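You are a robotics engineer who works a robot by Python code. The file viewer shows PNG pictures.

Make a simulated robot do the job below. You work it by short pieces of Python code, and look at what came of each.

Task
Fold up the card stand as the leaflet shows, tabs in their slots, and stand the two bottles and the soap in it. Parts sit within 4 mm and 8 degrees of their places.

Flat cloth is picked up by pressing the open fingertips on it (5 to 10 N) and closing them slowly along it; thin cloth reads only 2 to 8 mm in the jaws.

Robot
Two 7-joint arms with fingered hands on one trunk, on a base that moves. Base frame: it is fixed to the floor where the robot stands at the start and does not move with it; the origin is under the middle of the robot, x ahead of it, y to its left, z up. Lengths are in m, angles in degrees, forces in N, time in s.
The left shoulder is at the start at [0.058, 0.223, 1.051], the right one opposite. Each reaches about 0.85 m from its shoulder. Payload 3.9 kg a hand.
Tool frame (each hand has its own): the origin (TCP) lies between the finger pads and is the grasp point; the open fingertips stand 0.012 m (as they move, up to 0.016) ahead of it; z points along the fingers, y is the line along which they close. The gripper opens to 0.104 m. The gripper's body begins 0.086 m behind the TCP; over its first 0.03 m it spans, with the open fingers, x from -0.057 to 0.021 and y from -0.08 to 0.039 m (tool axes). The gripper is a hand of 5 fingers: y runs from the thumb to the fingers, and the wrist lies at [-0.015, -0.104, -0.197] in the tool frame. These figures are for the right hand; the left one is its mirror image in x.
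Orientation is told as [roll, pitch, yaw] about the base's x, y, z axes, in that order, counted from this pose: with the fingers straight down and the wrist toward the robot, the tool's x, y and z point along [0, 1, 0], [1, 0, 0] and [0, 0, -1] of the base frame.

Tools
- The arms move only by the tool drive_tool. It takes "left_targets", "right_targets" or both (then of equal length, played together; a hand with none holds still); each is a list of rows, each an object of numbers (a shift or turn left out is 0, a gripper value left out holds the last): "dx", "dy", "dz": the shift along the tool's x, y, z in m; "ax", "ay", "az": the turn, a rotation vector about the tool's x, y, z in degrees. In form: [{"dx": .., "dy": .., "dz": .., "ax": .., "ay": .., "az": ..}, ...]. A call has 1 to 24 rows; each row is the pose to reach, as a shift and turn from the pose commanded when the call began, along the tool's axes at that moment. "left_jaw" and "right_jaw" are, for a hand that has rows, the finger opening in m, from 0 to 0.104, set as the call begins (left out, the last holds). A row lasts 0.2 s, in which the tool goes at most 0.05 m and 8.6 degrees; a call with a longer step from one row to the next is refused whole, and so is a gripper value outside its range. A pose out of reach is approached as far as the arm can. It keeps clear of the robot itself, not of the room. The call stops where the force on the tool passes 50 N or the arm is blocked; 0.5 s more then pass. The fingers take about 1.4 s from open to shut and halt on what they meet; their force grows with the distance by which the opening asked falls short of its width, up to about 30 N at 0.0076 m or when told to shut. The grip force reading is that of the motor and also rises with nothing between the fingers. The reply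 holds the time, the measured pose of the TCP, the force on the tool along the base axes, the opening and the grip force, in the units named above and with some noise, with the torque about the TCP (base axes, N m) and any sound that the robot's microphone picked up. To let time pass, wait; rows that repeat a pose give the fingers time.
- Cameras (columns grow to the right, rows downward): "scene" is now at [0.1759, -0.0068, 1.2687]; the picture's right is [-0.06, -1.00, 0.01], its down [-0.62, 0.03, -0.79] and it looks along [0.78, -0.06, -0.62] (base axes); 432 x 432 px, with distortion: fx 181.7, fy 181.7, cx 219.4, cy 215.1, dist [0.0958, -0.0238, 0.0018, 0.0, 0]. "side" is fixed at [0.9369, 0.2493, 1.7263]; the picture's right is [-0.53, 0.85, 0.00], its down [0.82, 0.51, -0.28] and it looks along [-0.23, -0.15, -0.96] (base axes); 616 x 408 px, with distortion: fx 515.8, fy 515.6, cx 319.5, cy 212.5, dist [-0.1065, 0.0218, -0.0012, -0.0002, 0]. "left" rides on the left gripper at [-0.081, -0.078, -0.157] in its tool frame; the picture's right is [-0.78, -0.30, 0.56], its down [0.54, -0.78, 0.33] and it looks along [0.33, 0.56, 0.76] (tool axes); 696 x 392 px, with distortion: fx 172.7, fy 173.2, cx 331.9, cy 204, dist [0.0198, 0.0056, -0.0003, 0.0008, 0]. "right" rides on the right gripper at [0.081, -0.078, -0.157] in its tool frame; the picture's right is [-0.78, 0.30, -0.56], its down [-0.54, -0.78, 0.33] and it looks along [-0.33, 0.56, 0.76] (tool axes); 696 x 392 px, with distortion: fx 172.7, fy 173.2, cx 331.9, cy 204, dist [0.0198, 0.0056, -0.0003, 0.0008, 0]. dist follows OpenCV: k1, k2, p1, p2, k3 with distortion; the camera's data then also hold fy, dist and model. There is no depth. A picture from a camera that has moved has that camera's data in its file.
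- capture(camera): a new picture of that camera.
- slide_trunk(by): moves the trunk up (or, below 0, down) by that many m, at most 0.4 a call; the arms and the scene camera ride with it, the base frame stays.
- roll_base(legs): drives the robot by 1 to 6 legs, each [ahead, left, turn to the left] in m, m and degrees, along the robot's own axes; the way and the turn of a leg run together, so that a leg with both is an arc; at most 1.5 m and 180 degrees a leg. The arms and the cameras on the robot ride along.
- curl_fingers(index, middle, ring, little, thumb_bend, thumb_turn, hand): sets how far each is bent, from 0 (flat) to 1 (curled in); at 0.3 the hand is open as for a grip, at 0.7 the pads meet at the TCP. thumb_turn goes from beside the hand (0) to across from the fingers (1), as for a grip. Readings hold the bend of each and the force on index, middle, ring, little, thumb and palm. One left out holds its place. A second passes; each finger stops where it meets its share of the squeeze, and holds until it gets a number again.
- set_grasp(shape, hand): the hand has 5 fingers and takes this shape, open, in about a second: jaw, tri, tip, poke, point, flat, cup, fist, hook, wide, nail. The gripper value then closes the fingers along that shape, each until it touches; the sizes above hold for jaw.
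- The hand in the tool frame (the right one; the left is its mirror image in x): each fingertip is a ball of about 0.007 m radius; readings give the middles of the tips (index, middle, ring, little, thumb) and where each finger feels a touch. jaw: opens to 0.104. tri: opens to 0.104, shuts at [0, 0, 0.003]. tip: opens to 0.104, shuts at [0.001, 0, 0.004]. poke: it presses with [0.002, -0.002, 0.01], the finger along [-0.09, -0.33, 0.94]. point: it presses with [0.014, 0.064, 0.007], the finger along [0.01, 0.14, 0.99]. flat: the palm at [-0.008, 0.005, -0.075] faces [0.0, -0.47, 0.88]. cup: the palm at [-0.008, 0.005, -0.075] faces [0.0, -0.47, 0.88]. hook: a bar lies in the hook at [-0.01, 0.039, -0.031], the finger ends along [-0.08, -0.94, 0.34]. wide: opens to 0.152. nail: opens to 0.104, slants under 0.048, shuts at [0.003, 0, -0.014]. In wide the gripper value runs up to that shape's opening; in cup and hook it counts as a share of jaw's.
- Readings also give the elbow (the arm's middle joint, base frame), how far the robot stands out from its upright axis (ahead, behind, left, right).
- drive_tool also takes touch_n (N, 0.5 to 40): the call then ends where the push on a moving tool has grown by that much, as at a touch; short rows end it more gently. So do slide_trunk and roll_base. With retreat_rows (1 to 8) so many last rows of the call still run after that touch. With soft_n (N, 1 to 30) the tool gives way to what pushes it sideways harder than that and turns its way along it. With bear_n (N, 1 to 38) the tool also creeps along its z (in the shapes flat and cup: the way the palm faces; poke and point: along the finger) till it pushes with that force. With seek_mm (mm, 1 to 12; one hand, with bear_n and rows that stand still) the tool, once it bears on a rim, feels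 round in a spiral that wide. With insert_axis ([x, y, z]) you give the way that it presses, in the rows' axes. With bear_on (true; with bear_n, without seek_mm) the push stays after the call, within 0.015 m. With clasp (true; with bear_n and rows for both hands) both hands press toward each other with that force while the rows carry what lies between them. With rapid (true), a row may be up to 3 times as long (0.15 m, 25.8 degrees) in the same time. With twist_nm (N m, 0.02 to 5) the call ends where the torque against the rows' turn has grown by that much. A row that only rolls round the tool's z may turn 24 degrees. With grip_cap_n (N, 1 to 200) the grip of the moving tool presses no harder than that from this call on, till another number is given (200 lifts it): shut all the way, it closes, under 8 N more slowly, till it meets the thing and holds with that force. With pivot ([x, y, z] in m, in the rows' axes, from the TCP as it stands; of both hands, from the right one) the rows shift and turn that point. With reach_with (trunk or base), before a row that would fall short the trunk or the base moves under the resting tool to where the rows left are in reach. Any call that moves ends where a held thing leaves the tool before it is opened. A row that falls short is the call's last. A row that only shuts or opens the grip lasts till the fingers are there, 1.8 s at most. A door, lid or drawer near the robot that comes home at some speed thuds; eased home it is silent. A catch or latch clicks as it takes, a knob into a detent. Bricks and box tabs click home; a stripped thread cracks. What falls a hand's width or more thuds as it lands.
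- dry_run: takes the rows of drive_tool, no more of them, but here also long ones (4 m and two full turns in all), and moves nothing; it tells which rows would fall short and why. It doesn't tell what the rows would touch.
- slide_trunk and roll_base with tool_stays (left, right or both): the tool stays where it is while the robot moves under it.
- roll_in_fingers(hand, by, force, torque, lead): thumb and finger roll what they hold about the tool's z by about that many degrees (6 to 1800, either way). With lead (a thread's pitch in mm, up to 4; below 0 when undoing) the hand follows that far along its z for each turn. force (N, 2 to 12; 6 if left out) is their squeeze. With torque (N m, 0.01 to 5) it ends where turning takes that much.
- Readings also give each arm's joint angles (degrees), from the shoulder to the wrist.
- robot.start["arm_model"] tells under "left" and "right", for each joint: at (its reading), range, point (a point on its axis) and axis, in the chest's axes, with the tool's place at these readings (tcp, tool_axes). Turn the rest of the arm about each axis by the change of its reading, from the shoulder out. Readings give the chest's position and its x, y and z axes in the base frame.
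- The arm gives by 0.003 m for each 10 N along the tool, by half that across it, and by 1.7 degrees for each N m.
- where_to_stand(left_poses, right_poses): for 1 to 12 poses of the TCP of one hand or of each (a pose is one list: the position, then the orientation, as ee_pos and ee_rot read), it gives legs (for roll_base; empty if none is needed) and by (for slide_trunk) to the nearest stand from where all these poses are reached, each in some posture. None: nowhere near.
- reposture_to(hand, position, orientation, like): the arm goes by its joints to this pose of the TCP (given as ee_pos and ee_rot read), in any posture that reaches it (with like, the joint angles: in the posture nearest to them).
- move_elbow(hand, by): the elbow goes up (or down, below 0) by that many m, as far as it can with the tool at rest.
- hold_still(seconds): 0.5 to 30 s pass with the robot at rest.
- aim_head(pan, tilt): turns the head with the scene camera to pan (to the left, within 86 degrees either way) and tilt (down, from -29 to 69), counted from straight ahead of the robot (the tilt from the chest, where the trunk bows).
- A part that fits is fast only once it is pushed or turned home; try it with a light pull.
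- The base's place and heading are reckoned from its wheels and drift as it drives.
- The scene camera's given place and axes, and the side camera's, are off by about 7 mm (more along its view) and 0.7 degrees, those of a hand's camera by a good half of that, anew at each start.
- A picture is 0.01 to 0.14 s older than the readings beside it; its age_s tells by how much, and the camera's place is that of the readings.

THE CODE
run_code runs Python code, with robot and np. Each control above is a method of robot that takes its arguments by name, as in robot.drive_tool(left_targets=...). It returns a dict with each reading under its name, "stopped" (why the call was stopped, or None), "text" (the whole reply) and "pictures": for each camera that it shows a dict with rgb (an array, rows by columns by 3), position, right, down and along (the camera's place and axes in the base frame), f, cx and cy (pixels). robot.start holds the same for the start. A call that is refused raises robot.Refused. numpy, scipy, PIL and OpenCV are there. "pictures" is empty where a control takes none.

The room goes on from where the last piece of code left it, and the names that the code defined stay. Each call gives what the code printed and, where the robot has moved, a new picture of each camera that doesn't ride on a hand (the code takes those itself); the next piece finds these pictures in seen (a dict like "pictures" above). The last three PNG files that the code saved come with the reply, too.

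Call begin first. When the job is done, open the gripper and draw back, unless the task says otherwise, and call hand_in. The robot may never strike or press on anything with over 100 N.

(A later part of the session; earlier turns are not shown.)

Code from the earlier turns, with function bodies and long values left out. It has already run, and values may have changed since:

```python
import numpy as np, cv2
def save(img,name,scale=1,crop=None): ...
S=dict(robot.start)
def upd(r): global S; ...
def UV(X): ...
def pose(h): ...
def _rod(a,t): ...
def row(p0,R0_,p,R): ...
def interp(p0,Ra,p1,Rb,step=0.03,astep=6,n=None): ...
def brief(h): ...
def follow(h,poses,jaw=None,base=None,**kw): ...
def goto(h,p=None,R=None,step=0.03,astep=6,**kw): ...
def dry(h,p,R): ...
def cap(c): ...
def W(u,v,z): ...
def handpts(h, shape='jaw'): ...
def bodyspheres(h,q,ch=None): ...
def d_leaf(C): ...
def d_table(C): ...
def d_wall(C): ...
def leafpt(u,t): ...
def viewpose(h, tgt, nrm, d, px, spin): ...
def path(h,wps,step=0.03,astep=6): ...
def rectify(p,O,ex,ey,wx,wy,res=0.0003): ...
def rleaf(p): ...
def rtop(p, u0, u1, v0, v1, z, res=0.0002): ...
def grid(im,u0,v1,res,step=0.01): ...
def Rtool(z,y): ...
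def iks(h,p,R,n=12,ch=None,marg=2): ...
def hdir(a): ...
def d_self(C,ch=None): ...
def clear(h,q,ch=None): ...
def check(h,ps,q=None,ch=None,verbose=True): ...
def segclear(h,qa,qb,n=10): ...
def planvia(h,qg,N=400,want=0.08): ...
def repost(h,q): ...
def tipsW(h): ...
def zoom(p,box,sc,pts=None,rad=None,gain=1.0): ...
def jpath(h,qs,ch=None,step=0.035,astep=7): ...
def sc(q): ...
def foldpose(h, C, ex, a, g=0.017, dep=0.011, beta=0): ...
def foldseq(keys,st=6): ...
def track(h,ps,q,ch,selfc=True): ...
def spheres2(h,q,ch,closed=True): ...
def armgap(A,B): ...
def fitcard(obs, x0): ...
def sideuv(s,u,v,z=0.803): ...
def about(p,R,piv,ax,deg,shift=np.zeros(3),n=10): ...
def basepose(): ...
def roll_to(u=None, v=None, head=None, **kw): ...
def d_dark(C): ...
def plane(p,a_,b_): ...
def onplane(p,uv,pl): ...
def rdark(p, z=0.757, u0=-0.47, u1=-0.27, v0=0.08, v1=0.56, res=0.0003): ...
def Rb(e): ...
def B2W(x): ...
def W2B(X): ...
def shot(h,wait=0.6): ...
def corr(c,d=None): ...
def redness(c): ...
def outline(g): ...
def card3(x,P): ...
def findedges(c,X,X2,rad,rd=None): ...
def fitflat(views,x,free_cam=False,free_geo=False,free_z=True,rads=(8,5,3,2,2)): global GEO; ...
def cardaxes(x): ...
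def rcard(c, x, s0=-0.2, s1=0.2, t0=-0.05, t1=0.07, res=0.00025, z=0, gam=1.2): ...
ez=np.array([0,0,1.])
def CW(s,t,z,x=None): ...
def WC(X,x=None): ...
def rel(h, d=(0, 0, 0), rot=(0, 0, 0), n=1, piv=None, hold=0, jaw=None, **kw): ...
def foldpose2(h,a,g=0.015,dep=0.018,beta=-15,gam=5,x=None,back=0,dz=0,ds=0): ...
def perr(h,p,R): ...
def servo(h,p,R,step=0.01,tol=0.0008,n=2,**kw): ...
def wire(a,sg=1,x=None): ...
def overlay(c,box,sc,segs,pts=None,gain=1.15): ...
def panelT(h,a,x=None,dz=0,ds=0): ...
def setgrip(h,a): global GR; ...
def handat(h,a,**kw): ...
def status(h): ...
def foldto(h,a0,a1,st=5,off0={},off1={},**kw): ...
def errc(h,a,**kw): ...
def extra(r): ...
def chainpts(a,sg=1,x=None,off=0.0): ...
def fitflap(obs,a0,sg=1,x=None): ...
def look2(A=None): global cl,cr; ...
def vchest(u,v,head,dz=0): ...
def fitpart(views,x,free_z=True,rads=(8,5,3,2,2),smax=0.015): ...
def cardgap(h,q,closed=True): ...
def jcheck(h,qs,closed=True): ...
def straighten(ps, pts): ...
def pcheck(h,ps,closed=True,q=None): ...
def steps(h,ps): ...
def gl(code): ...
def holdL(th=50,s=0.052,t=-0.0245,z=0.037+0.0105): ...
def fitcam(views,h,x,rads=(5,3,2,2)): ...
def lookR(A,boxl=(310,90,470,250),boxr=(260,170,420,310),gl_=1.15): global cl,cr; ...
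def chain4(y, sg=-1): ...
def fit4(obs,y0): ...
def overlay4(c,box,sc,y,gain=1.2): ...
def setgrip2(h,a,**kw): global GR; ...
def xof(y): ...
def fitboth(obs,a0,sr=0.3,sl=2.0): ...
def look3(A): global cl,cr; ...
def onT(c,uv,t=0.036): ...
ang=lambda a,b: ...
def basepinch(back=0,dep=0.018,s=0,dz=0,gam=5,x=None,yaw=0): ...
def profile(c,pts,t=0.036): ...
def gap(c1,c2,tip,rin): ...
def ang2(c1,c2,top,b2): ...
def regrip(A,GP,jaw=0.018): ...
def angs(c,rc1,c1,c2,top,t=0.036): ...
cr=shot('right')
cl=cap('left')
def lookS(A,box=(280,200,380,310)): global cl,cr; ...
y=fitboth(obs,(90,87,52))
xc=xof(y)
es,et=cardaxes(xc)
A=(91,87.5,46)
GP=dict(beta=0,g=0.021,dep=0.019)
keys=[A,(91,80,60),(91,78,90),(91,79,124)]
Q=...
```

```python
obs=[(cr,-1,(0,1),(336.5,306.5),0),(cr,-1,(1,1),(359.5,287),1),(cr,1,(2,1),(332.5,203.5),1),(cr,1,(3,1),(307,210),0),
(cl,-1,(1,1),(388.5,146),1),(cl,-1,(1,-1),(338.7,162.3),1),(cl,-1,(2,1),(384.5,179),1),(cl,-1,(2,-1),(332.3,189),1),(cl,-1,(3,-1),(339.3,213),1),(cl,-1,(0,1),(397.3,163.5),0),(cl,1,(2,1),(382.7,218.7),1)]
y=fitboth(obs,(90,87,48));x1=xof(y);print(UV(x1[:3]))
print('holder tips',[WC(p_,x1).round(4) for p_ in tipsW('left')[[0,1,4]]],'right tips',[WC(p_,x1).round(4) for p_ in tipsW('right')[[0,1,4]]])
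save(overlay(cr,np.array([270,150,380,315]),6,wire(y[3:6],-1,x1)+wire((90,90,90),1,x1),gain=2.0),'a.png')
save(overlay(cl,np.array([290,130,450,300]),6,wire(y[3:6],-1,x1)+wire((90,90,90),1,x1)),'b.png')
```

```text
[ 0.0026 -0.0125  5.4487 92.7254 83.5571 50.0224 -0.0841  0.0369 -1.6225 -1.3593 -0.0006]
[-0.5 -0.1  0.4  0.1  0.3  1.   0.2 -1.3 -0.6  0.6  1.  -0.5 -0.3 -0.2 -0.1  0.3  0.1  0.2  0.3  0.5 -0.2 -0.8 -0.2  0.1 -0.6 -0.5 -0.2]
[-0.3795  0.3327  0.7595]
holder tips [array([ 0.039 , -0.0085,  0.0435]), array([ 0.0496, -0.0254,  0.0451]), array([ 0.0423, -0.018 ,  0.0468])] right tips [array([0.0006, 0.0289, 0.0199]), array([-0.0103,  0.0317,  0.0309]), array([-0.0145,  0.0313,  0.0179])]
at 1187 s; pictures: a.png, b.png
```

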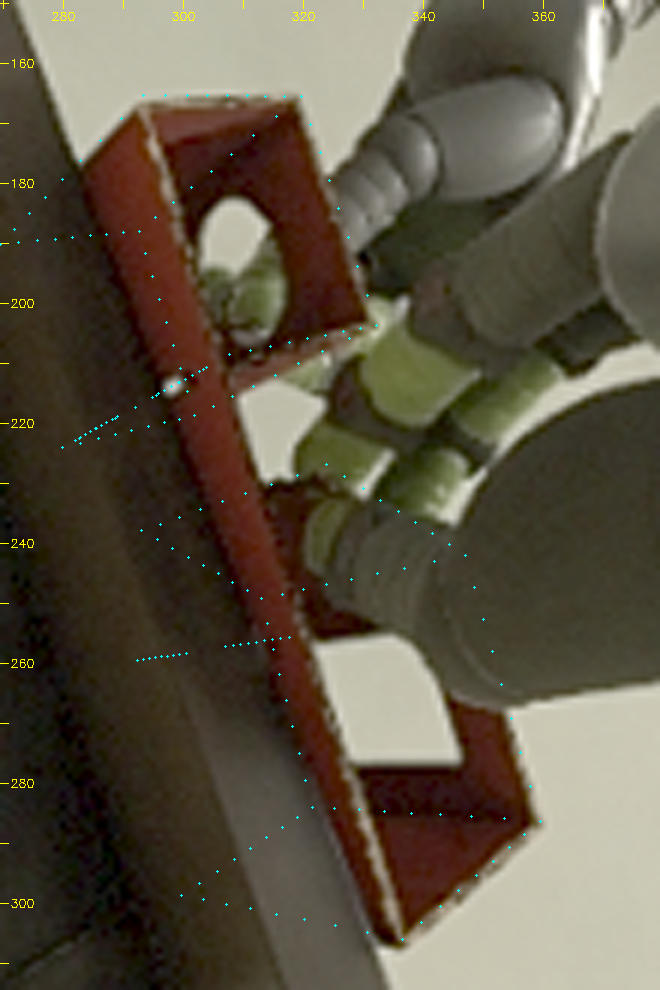

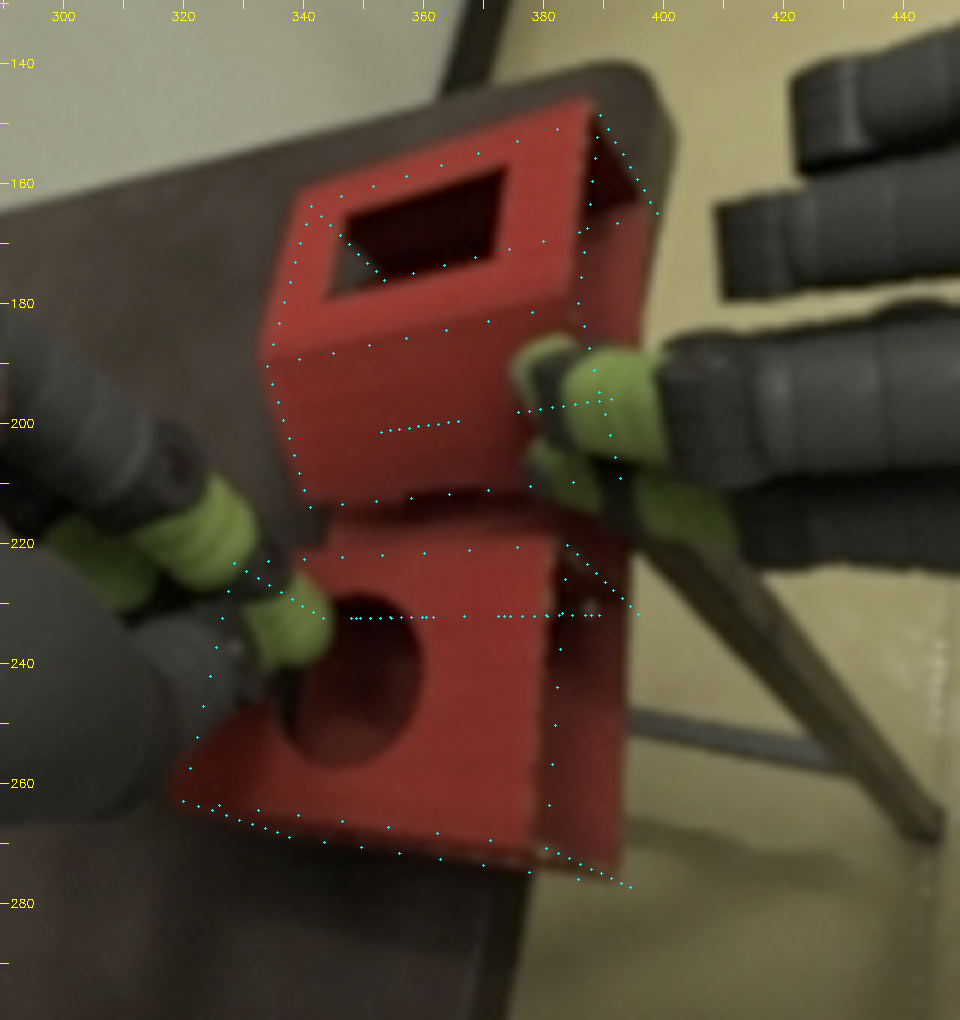

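```python
r=rel('left',(0,0,0.005),n=2);extra(r)
r=rel('right',xc[:3]-x1[:3],rot=(0,0,-5.4),piv=x1[:3].copy(),n=6,touch_n=3);extra(r)
A=(92,85,49);lookS(A,(270,160,380,315))
```

```text
[]
[]
right t 1192.1 UV [-0.3336  0.3446  0.7806] rot [-94.9, -45.1, -34.0] F [0.8, 0.1, -0.6] w 0.0 ff 16.1 [7.3, 6.9, 0.0, 0.1, 14.2, 0.1] q [50.2, 23.5, -85.7, 84.3, -112.1, -51.0, 102.2] elb [0.0689 0.6195 0.8172] stop None
 tips [[0.0074, 0.0049, 0.0038], [-0.0083, 0.005, 0.0021], [-0.002, -0.0071, 0.0018]] meanF [ 0.2  0.1 -0.1] holder [-0.2 -0.3 -0.3] []
(array([-0.0009,  0.0138, -0.0011]), np.float64(5.73))
at 1193 s; pictures: scene, side, a.png, b.png
```

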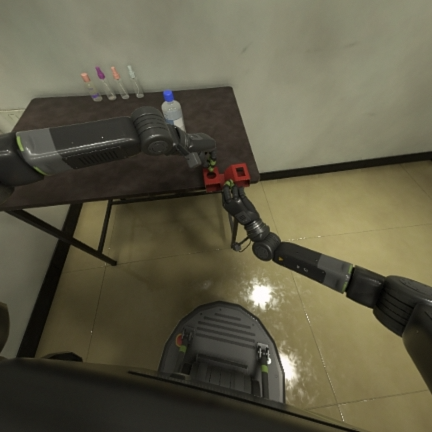

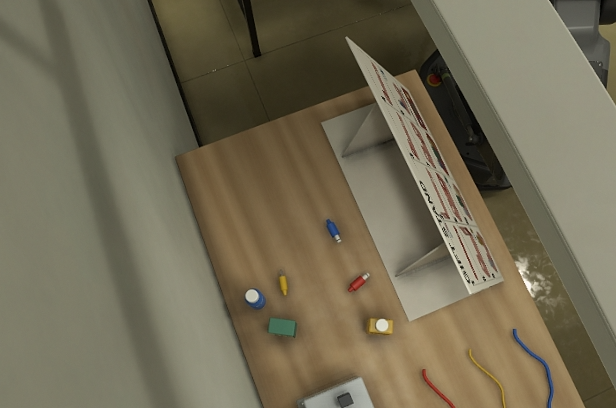

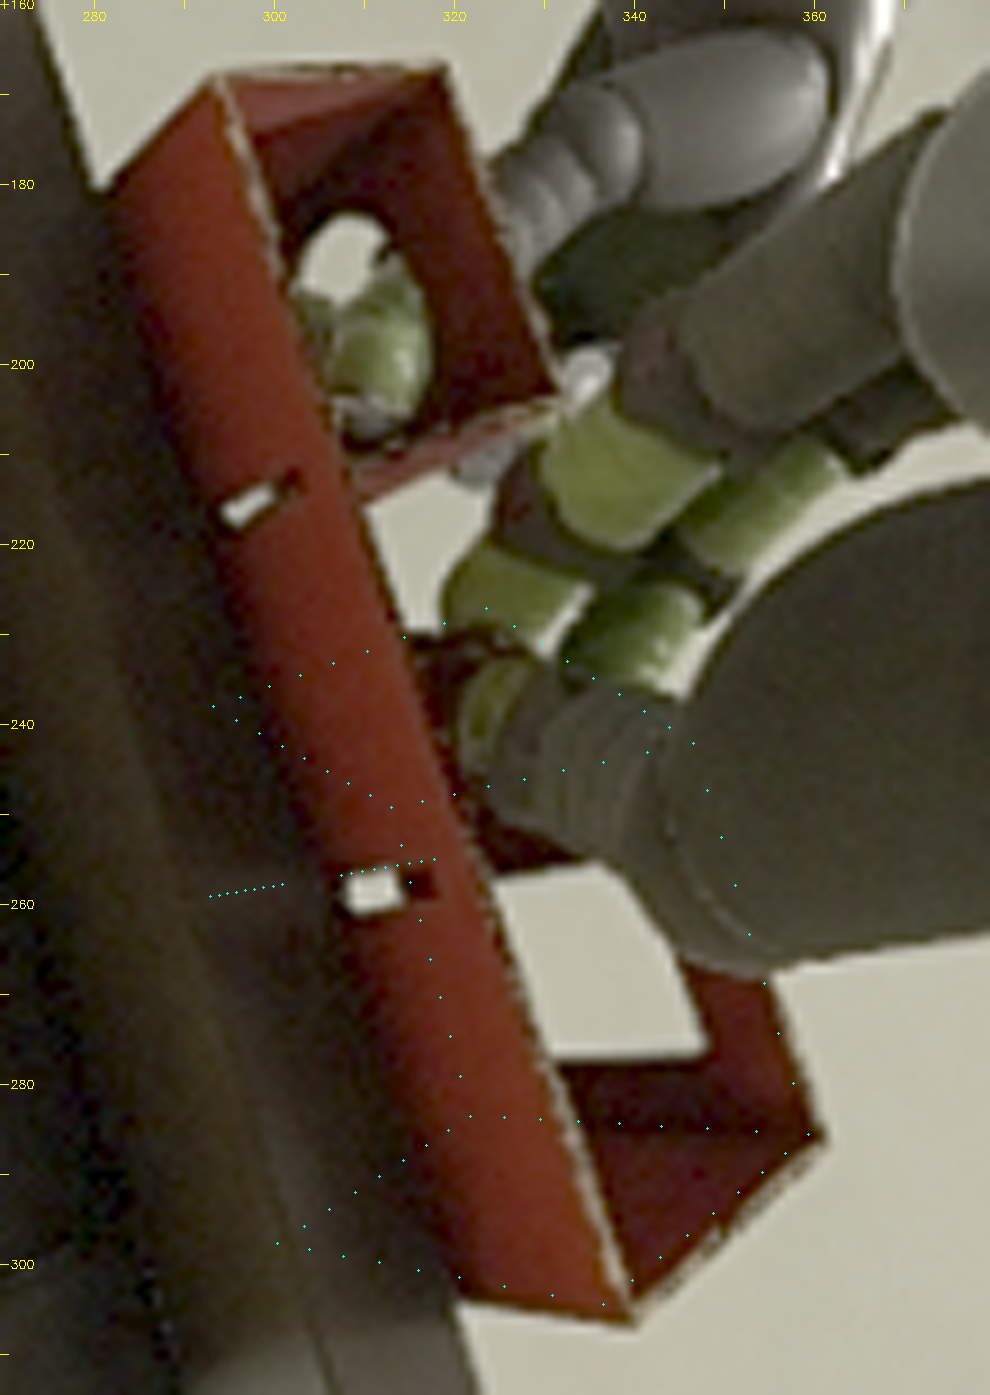

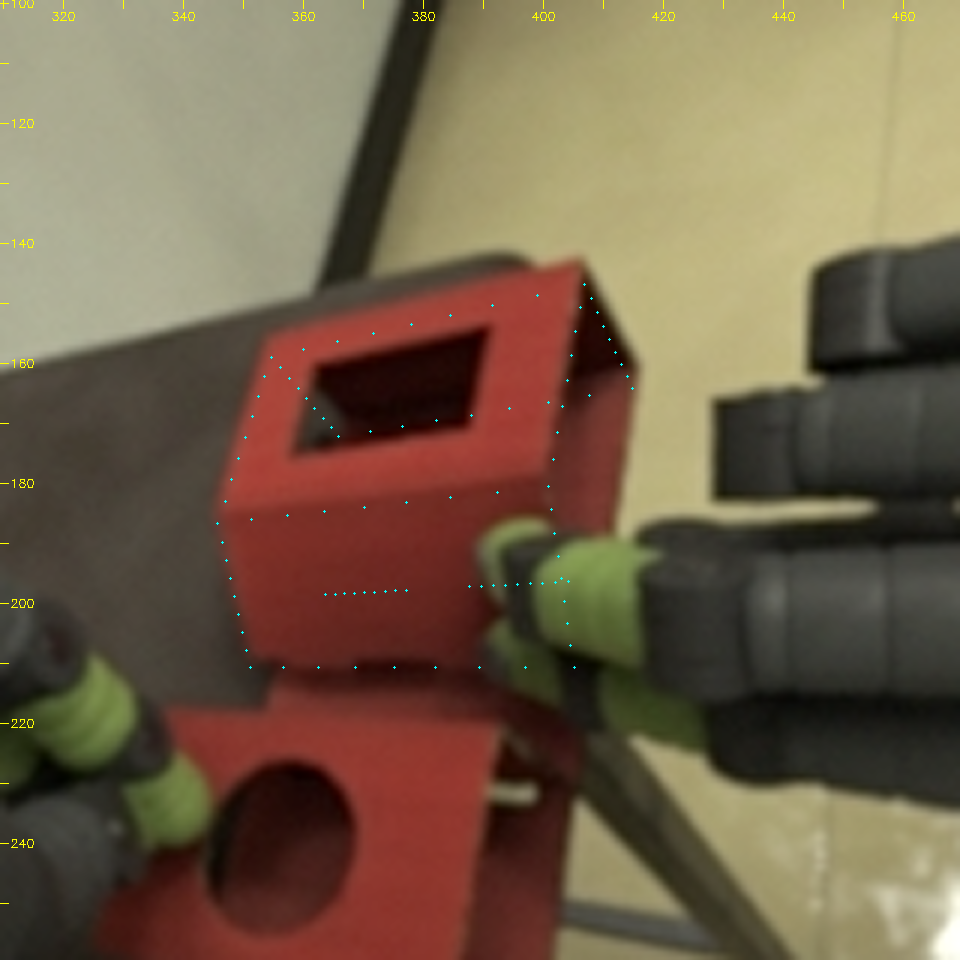

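```python
obs=[(cr,-1,(0,1),(340,306.3),0),(cr,-1,(1,1),(361.7,286),1),(cr,1,(2,1),(332,203.7),1),(cr,1,(3,1),(308,210.5),0),(cr,1,(0,1),(293.7,168),0),(cr,1,(1,1),(319.3,166.3),1),
(cl,-1,(1,1),(406.7,142.7),1),(cl,-1,(1,-1),(353.7,155),1),(cl,-1,(2,1),(400.3,178.5),1),(cl,-1,(2,-1),(345,184.5),1),(cl,-1,(3,-1),(350,209.5),1),(cl,-1,(0,1),(415.5,160.7),0),(cl,1,(2,1),(393,220.3),1)]
y=fitboth(obs,(90,87,48));xc=xof(y);es,et=cardaxes(xc);print(UV(xc[:3]))
ph,Rh=holdL(35,0.05,-0.0255)
print('holder now',WC(pose('left')[0]).round(4),'target',WC(ph).round(4),perr('left',ph,Rh))
servo('left',ph+np.array([0,0,0.003]),Rh,step=0.004,touch_n=3)
def press(h='left',F=8.5):
    for k in range(8):
        upd(robot.hold_still(seconds=0.5));f=S[h+'_mean force'][2]
        if f>F-1.2:break
        p,R=pose(h);d=min(0.0025,max(0.0008,(F-f)*0.00025))
        upd(robot.drive_tool(**{h+'_targets':[row(p,R,p-d*ez,R)]*2}))
    print('press',h,np.round(S[h+'_mean force'],1),WC(pose(h)[0]).round(4))
press()
print('holder tips',[WC(p_).round(4) for p_ in tipsW('left')[[0,1,4]]],'right tips',[WC(p_).round(4) for p_ in tipsW('right')[[0,1,4]]]);status('right')
```

```text
[-0.0019  0.0007 -1.688  92.8178 86.3911 45.005  -0.1358  0.0184 -2.1327 -1.3167  0.0003]
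[-1.1 -0.7  0.5  0.3  1.3  1.4  0.2 -1.  -0.4 -0.4  0.3  0.3  0.4  0.7  0.6 -0.2 -0.2  0.9  0.1 -0.3 -0.4 -0.7 -0.4  1.1  0.2 -1.5 -0.3  0.  -0.7 -0.5  0.1]
[-0.3664  0.3374  0.7595]
holder now [ 0.0518 -0.0237  0.0515] target [ 0.05   -0.0255  0.0475] (np.float64(0.004723547640595593), np.float64(1.5896750339726269))
servo left [0.001  0.2045]
press left [0.4 0.7 7.4] [ 0.0492 -0.0253  0.0448]
holder tips [array([ 0.044 , -0.0185,  0.0423]), array([ 0.0548, -0.034 ,  0.0431]), array([ 0.0468, -0.0274,  0.0448])] right tips [array([0.0006, 0.029 , 0.0197]), array([-0.0105,  0.0314,  0.0307]), array([-0.0145,  0.0309,  0.0177])]
right t 1206.5 UV [-0.3333  0.3446  0.7807] rot [-94.9, -45.1, -33.8] F [-0.9, 1.1, 1.0] w 0.0 ff 16.4 [6.4, 7.2, 0.1, 0.0, 13.6, 0.0] q [50.2, 23.4, -85.8, 84.1, -112.1, -51.0, 102.3] elb [0.0626 0.6198 0.8188] stop None
 tips [[0.0074, 0.0049, 0.0038], [-0.0083, 0.005, 0.0021], [-0.002, -0.0071, 0.0018]] meanF [ 0.2 -0.4  0.1] holder [-0.1  0.8  7.3] []
at 1207 s; pictures: scene, side
```

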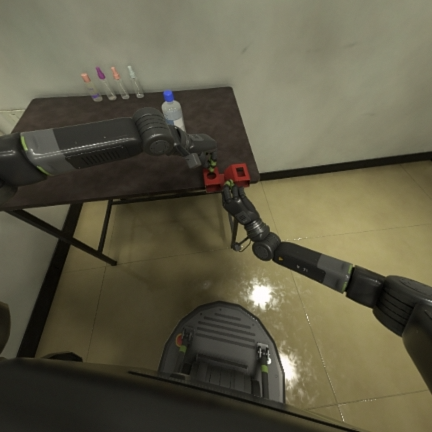

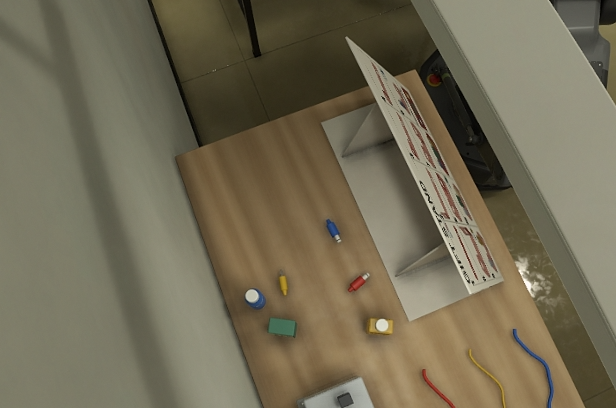

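```python
A=(92,82,46)
r=rel('right',(0,0,0),n=1,hold=2,jaw=0.008)
pt,Rt=foldpose2('right',A,back=0.013,**GP);print(WC(pose('right')[0]).round(4),WC(pt).round(4),perr('right',pt,Rt))
r=goto('right',pt,Rt,step=0.003,astep=2);status('right')
r=goto('right',*foldpose2('right',A,**GP),step=0.003,touch_n=3);extra(r);lookS(A,(280,200,380,315))
print('right tips',[WC(p_).round(4) for p_ in tipsW('right')[[0,1,4]]])
```

```text
[-0.0081  0.0329  0.0212] [-0.0071  0.033   0.026 ] (np.float64(0.004902113130951), np.float64(6.1275550940307255))
right t 1211.7 UV [-0.3322  0.345   0.7861] rot [-96.4, -49.5, -29.0] F [0.7, 0.4, -0.4] w 0.0098 ff 0.1 [0.0, 0.0, 0.0, 0.0, 0.0, 0.0] q [51.9, 23.2, -87.5, 82.2, -114.5, -54.4, 110.9] elb [0.0601 0.6209 0.8209] stop None
 tips [[0.0081, 0.0116, 0.0038], [-0.0083, 0.0116, 0.0033], [0.0003, -0.0126, 0.0016]] meanF [0.1 0.  0. ] holder [0.3 0.3 6.8] []
STOP stopped in row 5 (right hand): the force on the tool changed by as much as was asked; the commanded pose now lies on the row's line, as far along as the tool got
["stopped in row 5 (right hand): the force on the tool changed by as much as was asked; the commanded pose now lies on the row's line, as far along as the tool got"]
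right t 1214.3 UV [-0.3457  0.3412  0.7848] rot [-95.6, -50.2, -29.6] F [0.4, 0.1, 1.8] w 0.0069 ff 0.1 [0.1, 0.0, 0.0, 0.0, 1.5, 0.1] q [52.7, 21.6, -87.3, 79.7, -114.1, -54.1, 112.3] elb [0.051  0.6122 0.8242] stop None
 tips [[0.0081, 0.0116, 0.0038], [-0.0083, 0.0116, 0.0033], [0.0001, -0.0128, 0.0029]] meanF [-0.3  0.2  0.9] holder [ 0.4 -0.   0.9] []
(array([ 0.0025,  0.0009, -0.001 ]), np.float64(0.84))
right tips [array([0.0094, 0.0177, 0.0293]), array([-0.0032,  0.0182,  0.0397]), array([-0.0123,  0.0166,  0.0156])]
at 1215 s; pictures: scene, side, a.png, b.png
```

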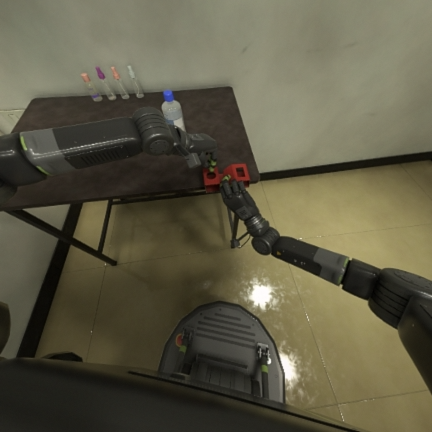

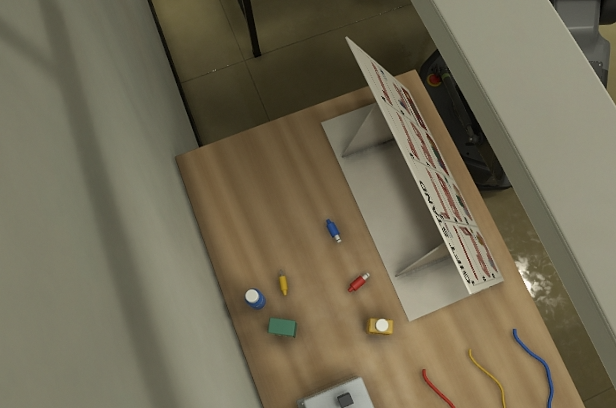

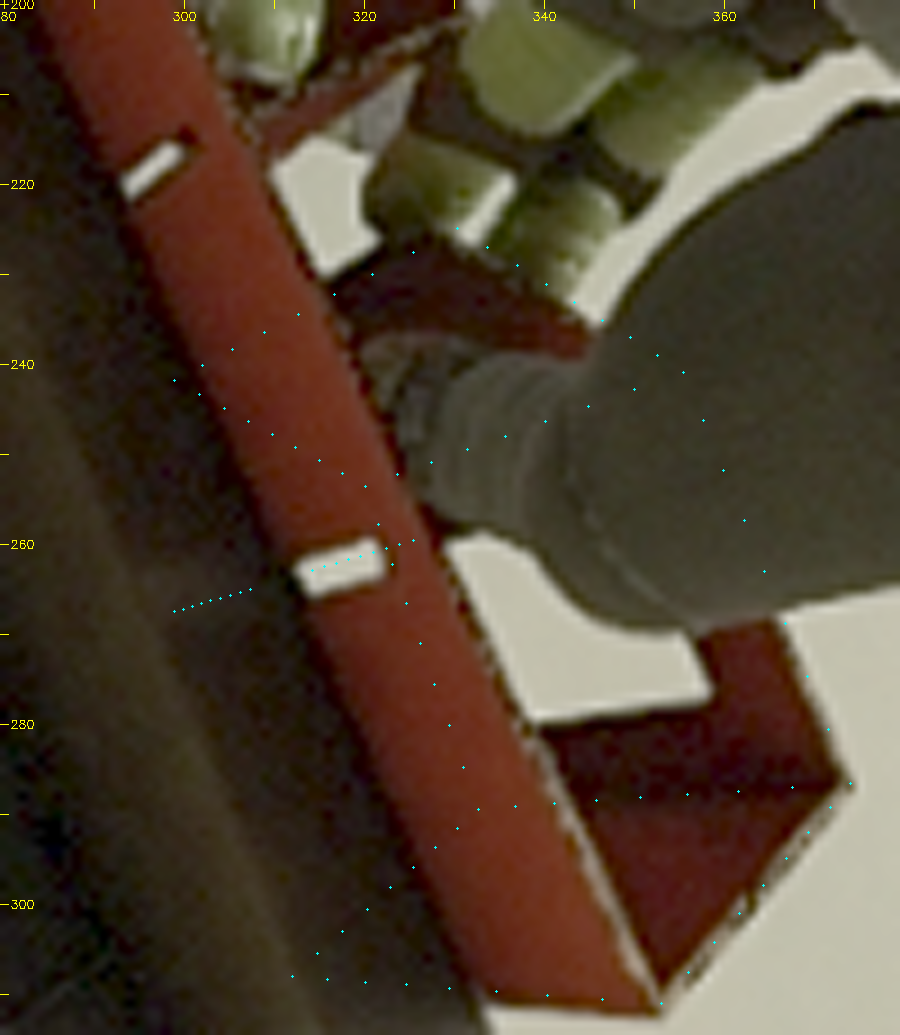

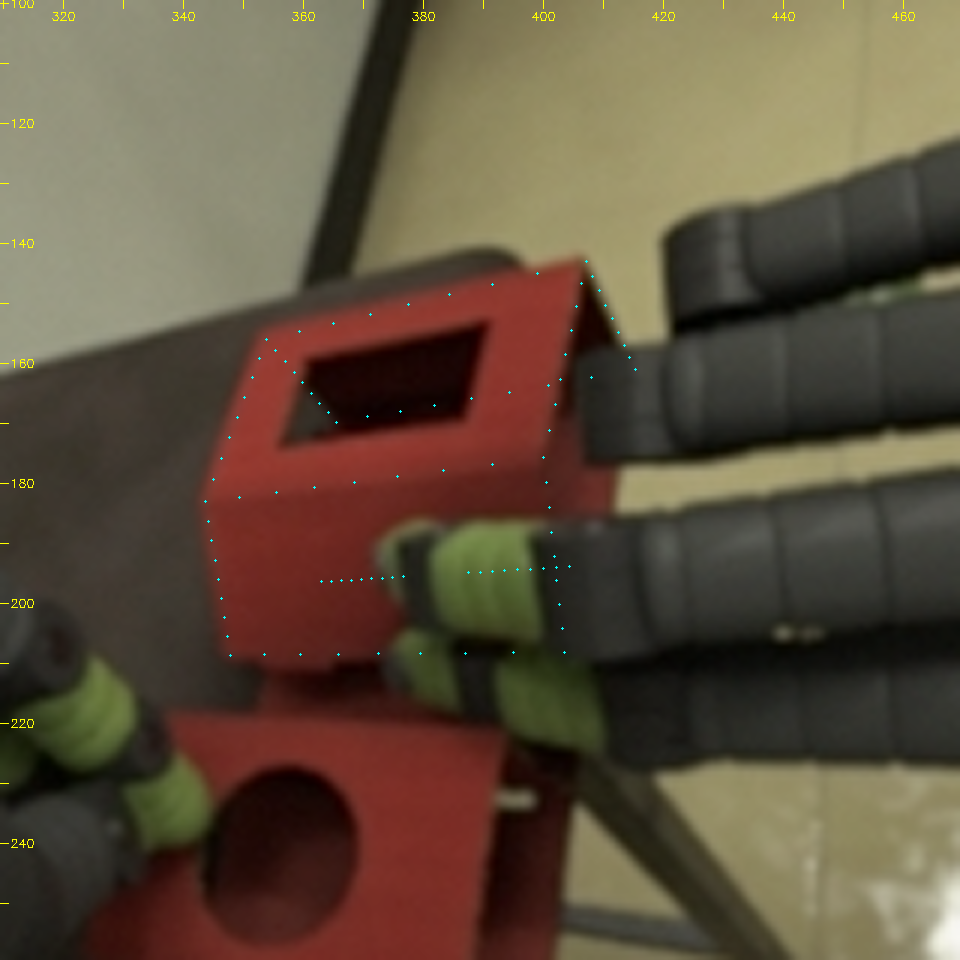

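```python
press()
servo('right',*foldpose2('right',A,**GP),step=0.003)
r=rel('right',(0,0,0),n=1,hold=2,jaw=0.0,grip_cap_n=16);extra(r)
upd(robot.hold_still(seconds=0.5));setgrip('right',A);status('right')
o_,Rp=panelT('right',A);print(((tipsW('right')[[0,1,4]]-o_)@Rp).round(4).tolist())
keys=[A,(91,80,62),(91,79,90),(91,79,110)]
Q=pcheck('right',[handat('right',a) for a in foldseq(keys+[(91,80,130)],5)])
for a0,a1 in zip(keys[:-1],keys[1:]):
    r=foldto('right',a0,a1,st=5);brief('right')
A=keys[-1];lookS(A,(270,180,380,295))
```

```text
press left [0.8 0.4 8.4] [ 0.05   -0.0265  0.0463]
servo right [0.0007 0.4181]
[]
grip [ 0.0211 -0.019   0.0008]
right t 1226.3 UV [-0.3472  0.3442  0.785 ] rot [-95.8, -49.4, -29.4] F [-0.7, 1.2, 0.4] w 0.0001 ff 16.4 [8.6, 6.4, 0.0, 0.0, 15.3, 0.0] q [53.0, 21.6, -87.4, 79.4, -114.4, -53.9, 112.4] elb [0.0478 0.6141 0.8249] stop None
 tips [[0.0086, 0.0057, 0.0045], [-0.0101, 0.0058, 0.003], [0.0, -0.0059, 0.0031]] meanF [-0.4 -0.4  0.4] holder [0.5 0.3 8.3] []
[[0.0297, -0.015, -0.0052], [0.011, -0.0165, -0.0053], [0.0211, -0.0154, 0.0064]]
right 20 err 0.0002 marg 26.8 clear [ 0.685  0.642  1.021 -0.011  0.178] card 0.002 arm 0.042 q [  45.   27.  -55.  104. -137.   32.   67.]
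[]
right t 1227.7 UV [-0.3478  0.3487  0.7855] rot [-93.9, -36.6, -30.5] F [-0.8, -1.0, -0.1] w 0.0001 ff 15.6 [9.1, 6.9, 0.1, 0.0, 15.6, 0.1] q [56.1, 25.7, -88.7, 83.8, -115.3, -45.3, 105.2] elb [0.0552 0.6354 0.8424] stop None
[]
right t 1229.4 UV [-0.3449  0.3581  0.7817] rot [-90.8, -9.8, -32.3] F [1.1, -1.3, -1.1] w 0.0001 ff 16.0 [9.3, 7.1, 0.1, 0.0, 15.4, 0.0] q [59.4, 31.9, -86.1, 93.1, -111.6, -22.1, 83.6] elb [0.0607 0.6673 0.8664] stop None
[]
right t 1231.1 UV [-0.347   0.3651  0.781 ] rot [-88.9, 10.3, -31.9] F [1.1, 1.3, 1.1] w 0.0001 ff 16.3 [8.7, 6.4, 0.0, 0.0, 15.2, 0.0] q [45.8, 29.4, -61.0, 98.7, -112.4, 10.5, 59.7] elb [0.0971 0.6403 0.8196] stop None
right t 1231.8 UV [-0.3474  0.3651  0.781 ] rot [-88.9, 10.3, -31.9] F [0.6, 1.2, 0.2] w 0.0001 ff 15.9 [8.8, 6.0, 0.1, 0.0, 15.3, 0.0] q [45.9, 29.4, -61.0, 98.6, -112.3, 10.4, 59.6] elb [0.0974 0.6413 0.8199] stop None
 tips [[0.0056, 0.0057, 0.0047], [-0.0088, 0.006, 0.0035], [0.0, -0.0059, 0.0031]] meanF [-0.4  0.8 -0. ] holder [ 0.  -0.2  8.2] []
(array([ 0.0003, -0.0007, -0.0009]), np.float64(0.15))
at 1233 s; pictures: scene, side, a.png, b.png
```

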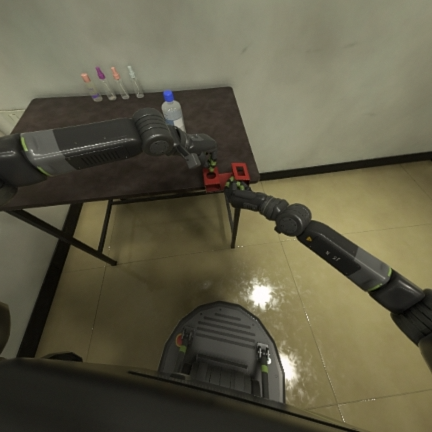

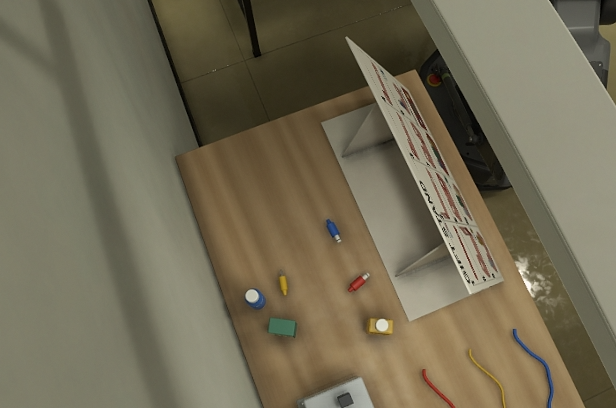

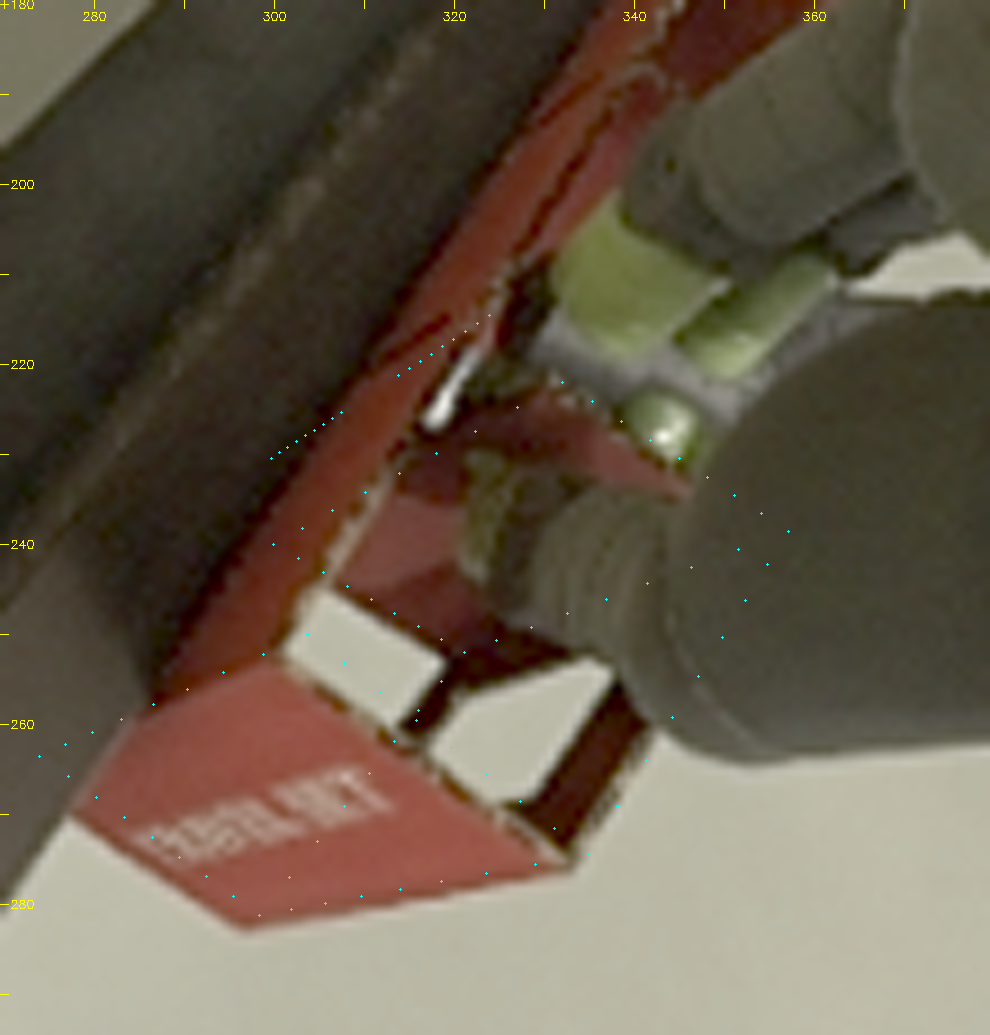

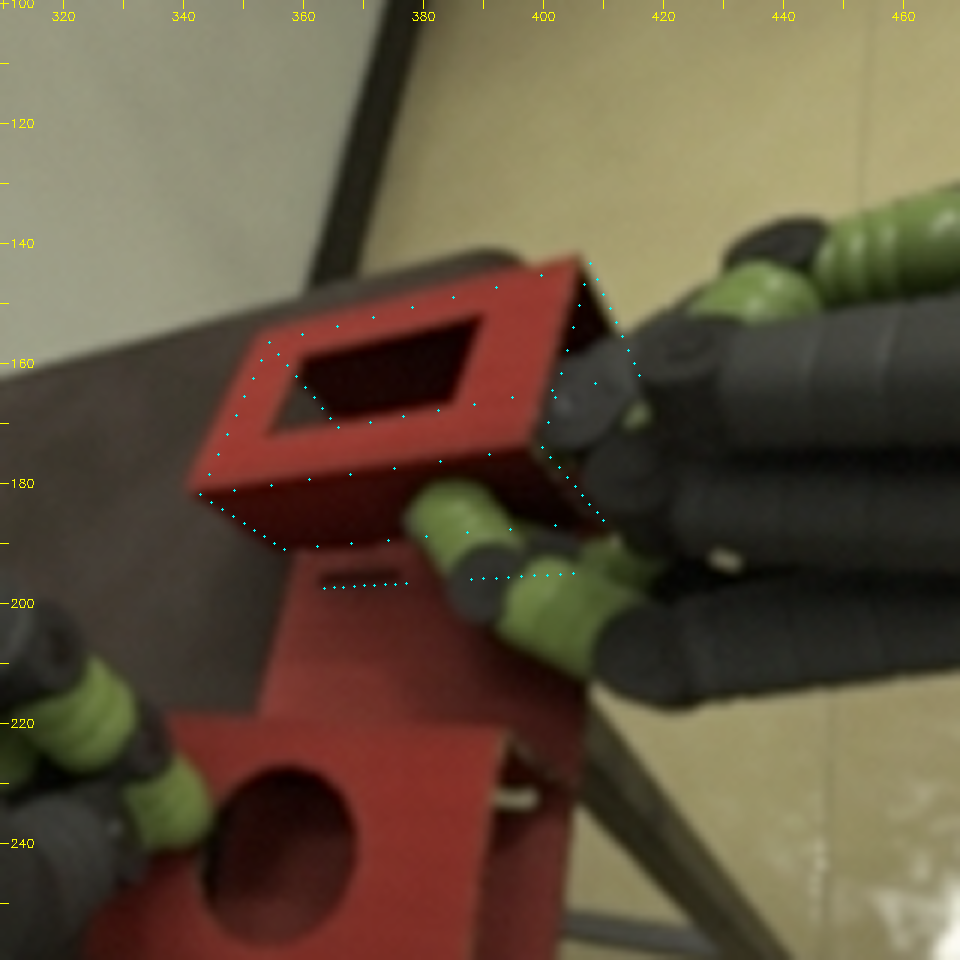

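```python
A2=(91,79,125)
r=foldto('right',A,A2,st=3);brief('right')
A=A2;lookS(A,(270,180,380,295))
print('right tips',[WC(p_).round(4) for p_ in tipsW('right')[[0,1,4]]])
```

```text
[]
right t 1236.6 UV [-0.3462  0.3702  0.783 ] rot [-87.4, 25.2, -31.4] F [0.7, -1.3, -0.7] w 0.0001 ff 16.1 [10.4, 6.4, 0.0, 0.1, 20.0, 0.1] q [43.0, 26.5, -53.4, 102.8, -131.4, 28.0, 64.7] elb [0.0953 0.6279 0.8076] stop None
right t 1237.3 UV [-0.3461  0.3707  0.7831] rot [-87.4, 25.1, -31.5] F [0.5, -0.1, 0.5] w 0.0001 ff 15.7 [10.2, 6.6, 0.0, 0.0, 17.8, 0.0] q [43.0, 26.5, -53.4, 102.9, -131.4, 28.0, 64.7] elb [0.0953 0.6279 0.8076] stop None
 tips [[0.0094, 0.0055, 0.004], [-0.0099, 0.0052, 0.0033], [0.0, -0.0059, 0.0031]] meanF [ 0.9 -0.3  0.1] holder [0.1 0.  8.3] []
(array([-0.0001,  0.0004, -0.0007]), np.float64(0.2))
right tips [array([-0.0326,  0.0159,  0.0126]), array([-0.0247,  0.0165,  0.0302]), array([-0.039 ,  0.0158,  0.026 ])]
at 1238 s; pictures: scene, side, a.png, b.png
```

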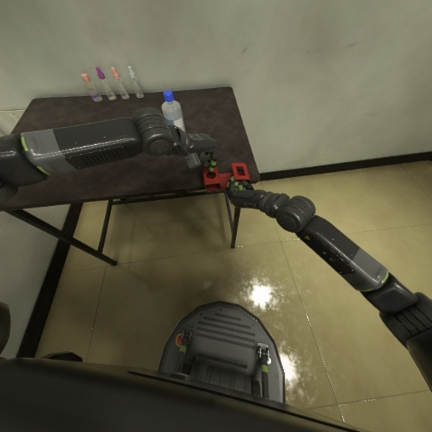

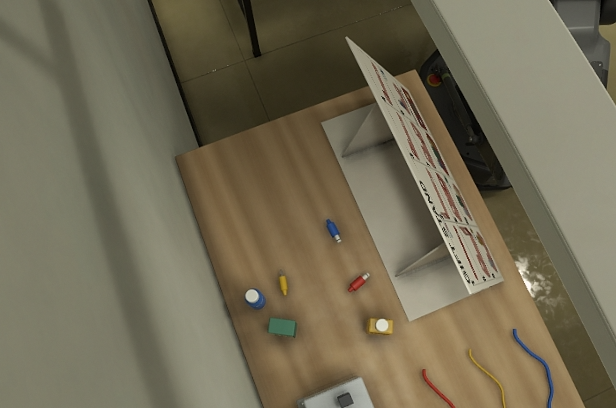

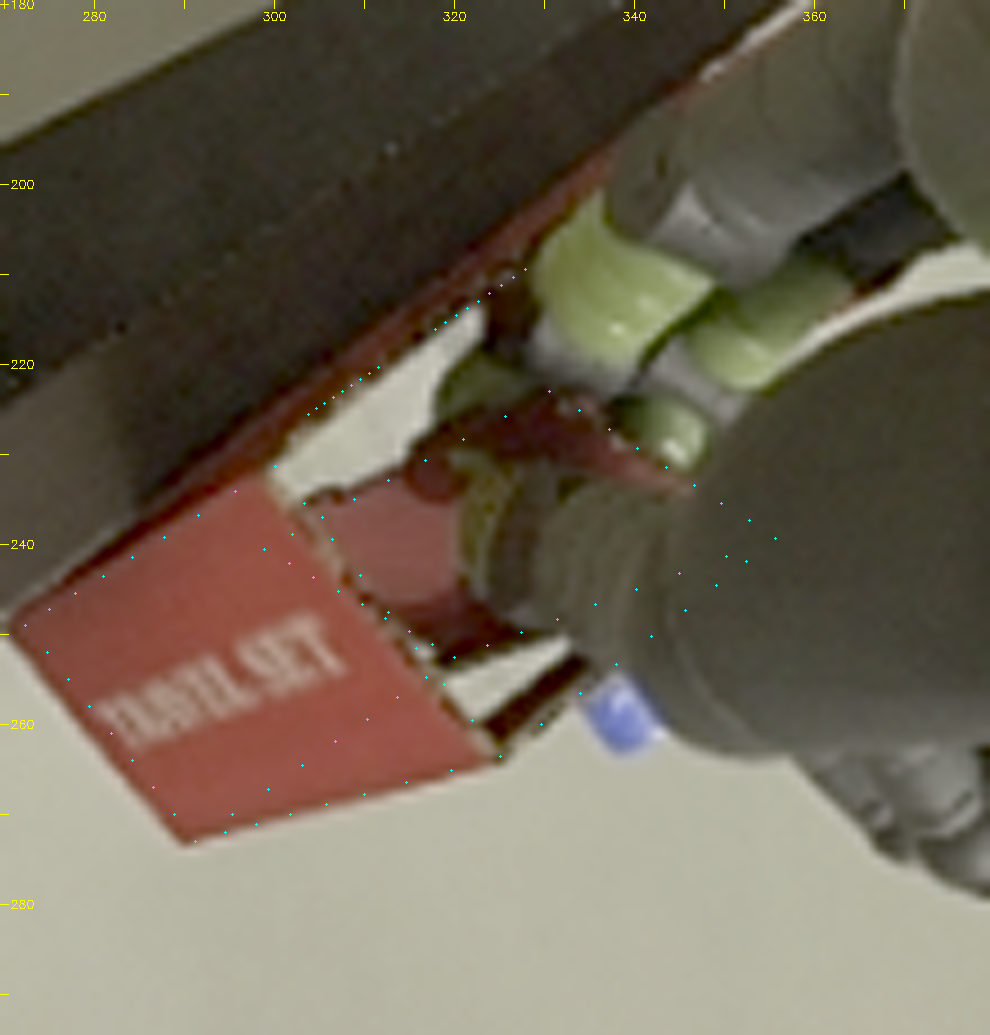

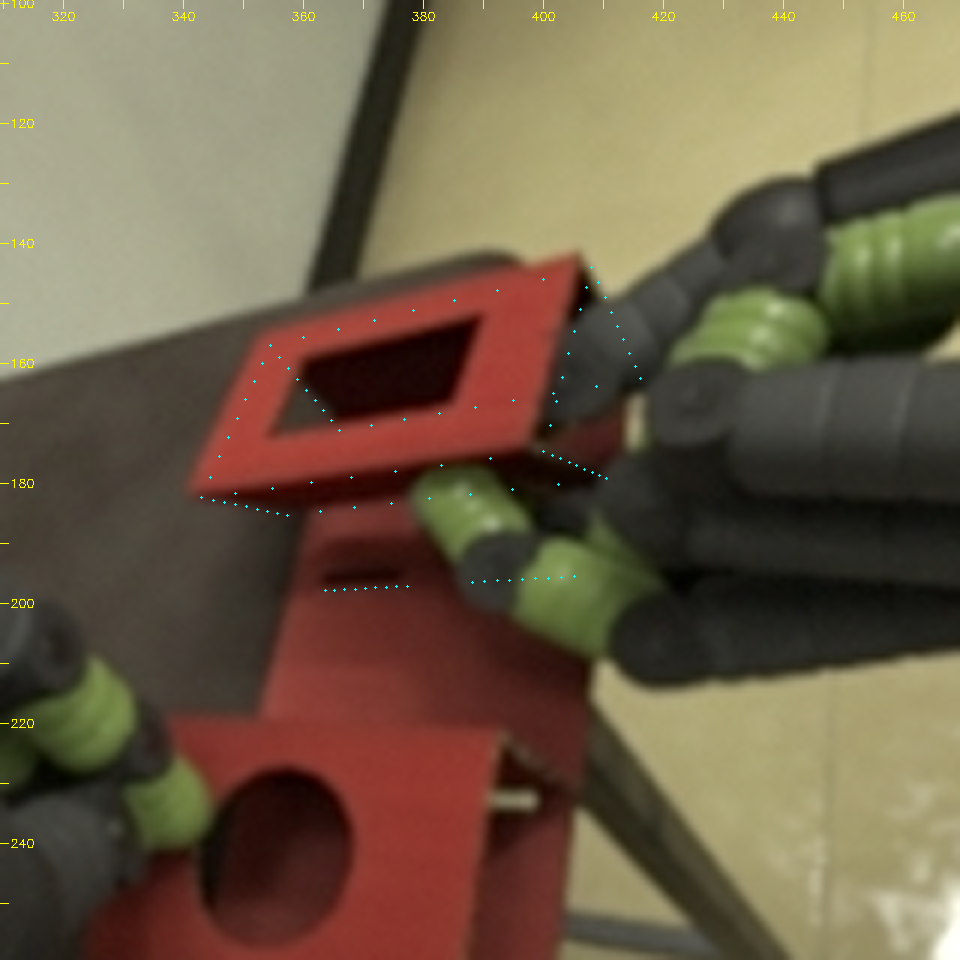

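```python
A2=(91,81,98)
r=foldto('right',A,A2,st=4);brief('right');A=A2
look3(A)
save(overlay(cl,np.array([310,100,470,260]),6,wire(A,-1)),'c.png')
```

```text
[]
right t 1242.6 UV [-0.347   0.3625  0.7803] rot [-90.1, 0.4, -32.4] F [-0.4, 0.2, 0.0] w 0.0001 ff 15.6 [8.6, 6.3, 0.0, 0.1, 15.8, 0.0] q [59.9, 33.0, -83.7, 96.0, -102.8, -12.5, 68.0] elb [0.0643 0.6715 0.87  ] stop None
right t 1243.3 UV [-0.3469  0.3622  0.7803] rot [-90.1, 0.4, -32.4] F [-0.2, 0.2, 0.0] w 0.0001 ff 15.9 [9.0, 5.0, 0.1, 0.0, 14.7, 0.0] q [59.9, 33.0, -83.6, 96.0, -102.8, -12.5, 67.9] elb [0.0643 0.6715 0.87  ] stop None
 tips [[0.006, 0.0042, 0.0034], [-0.0088, 0.0059, 0.0029], [-0.0023, -0.0057, 0.0025]] meanF [-0.9  0.1 -0.1] holder [ 0.5 -0.1  8.3] []
tcp [-0.0253  0.0188  0.0208] (array([-0.0007, -0.0002,  0.0005]), np.float64(0.36))
at 1244 s; pictures: scene, side, a.png, b.png, c.png
```

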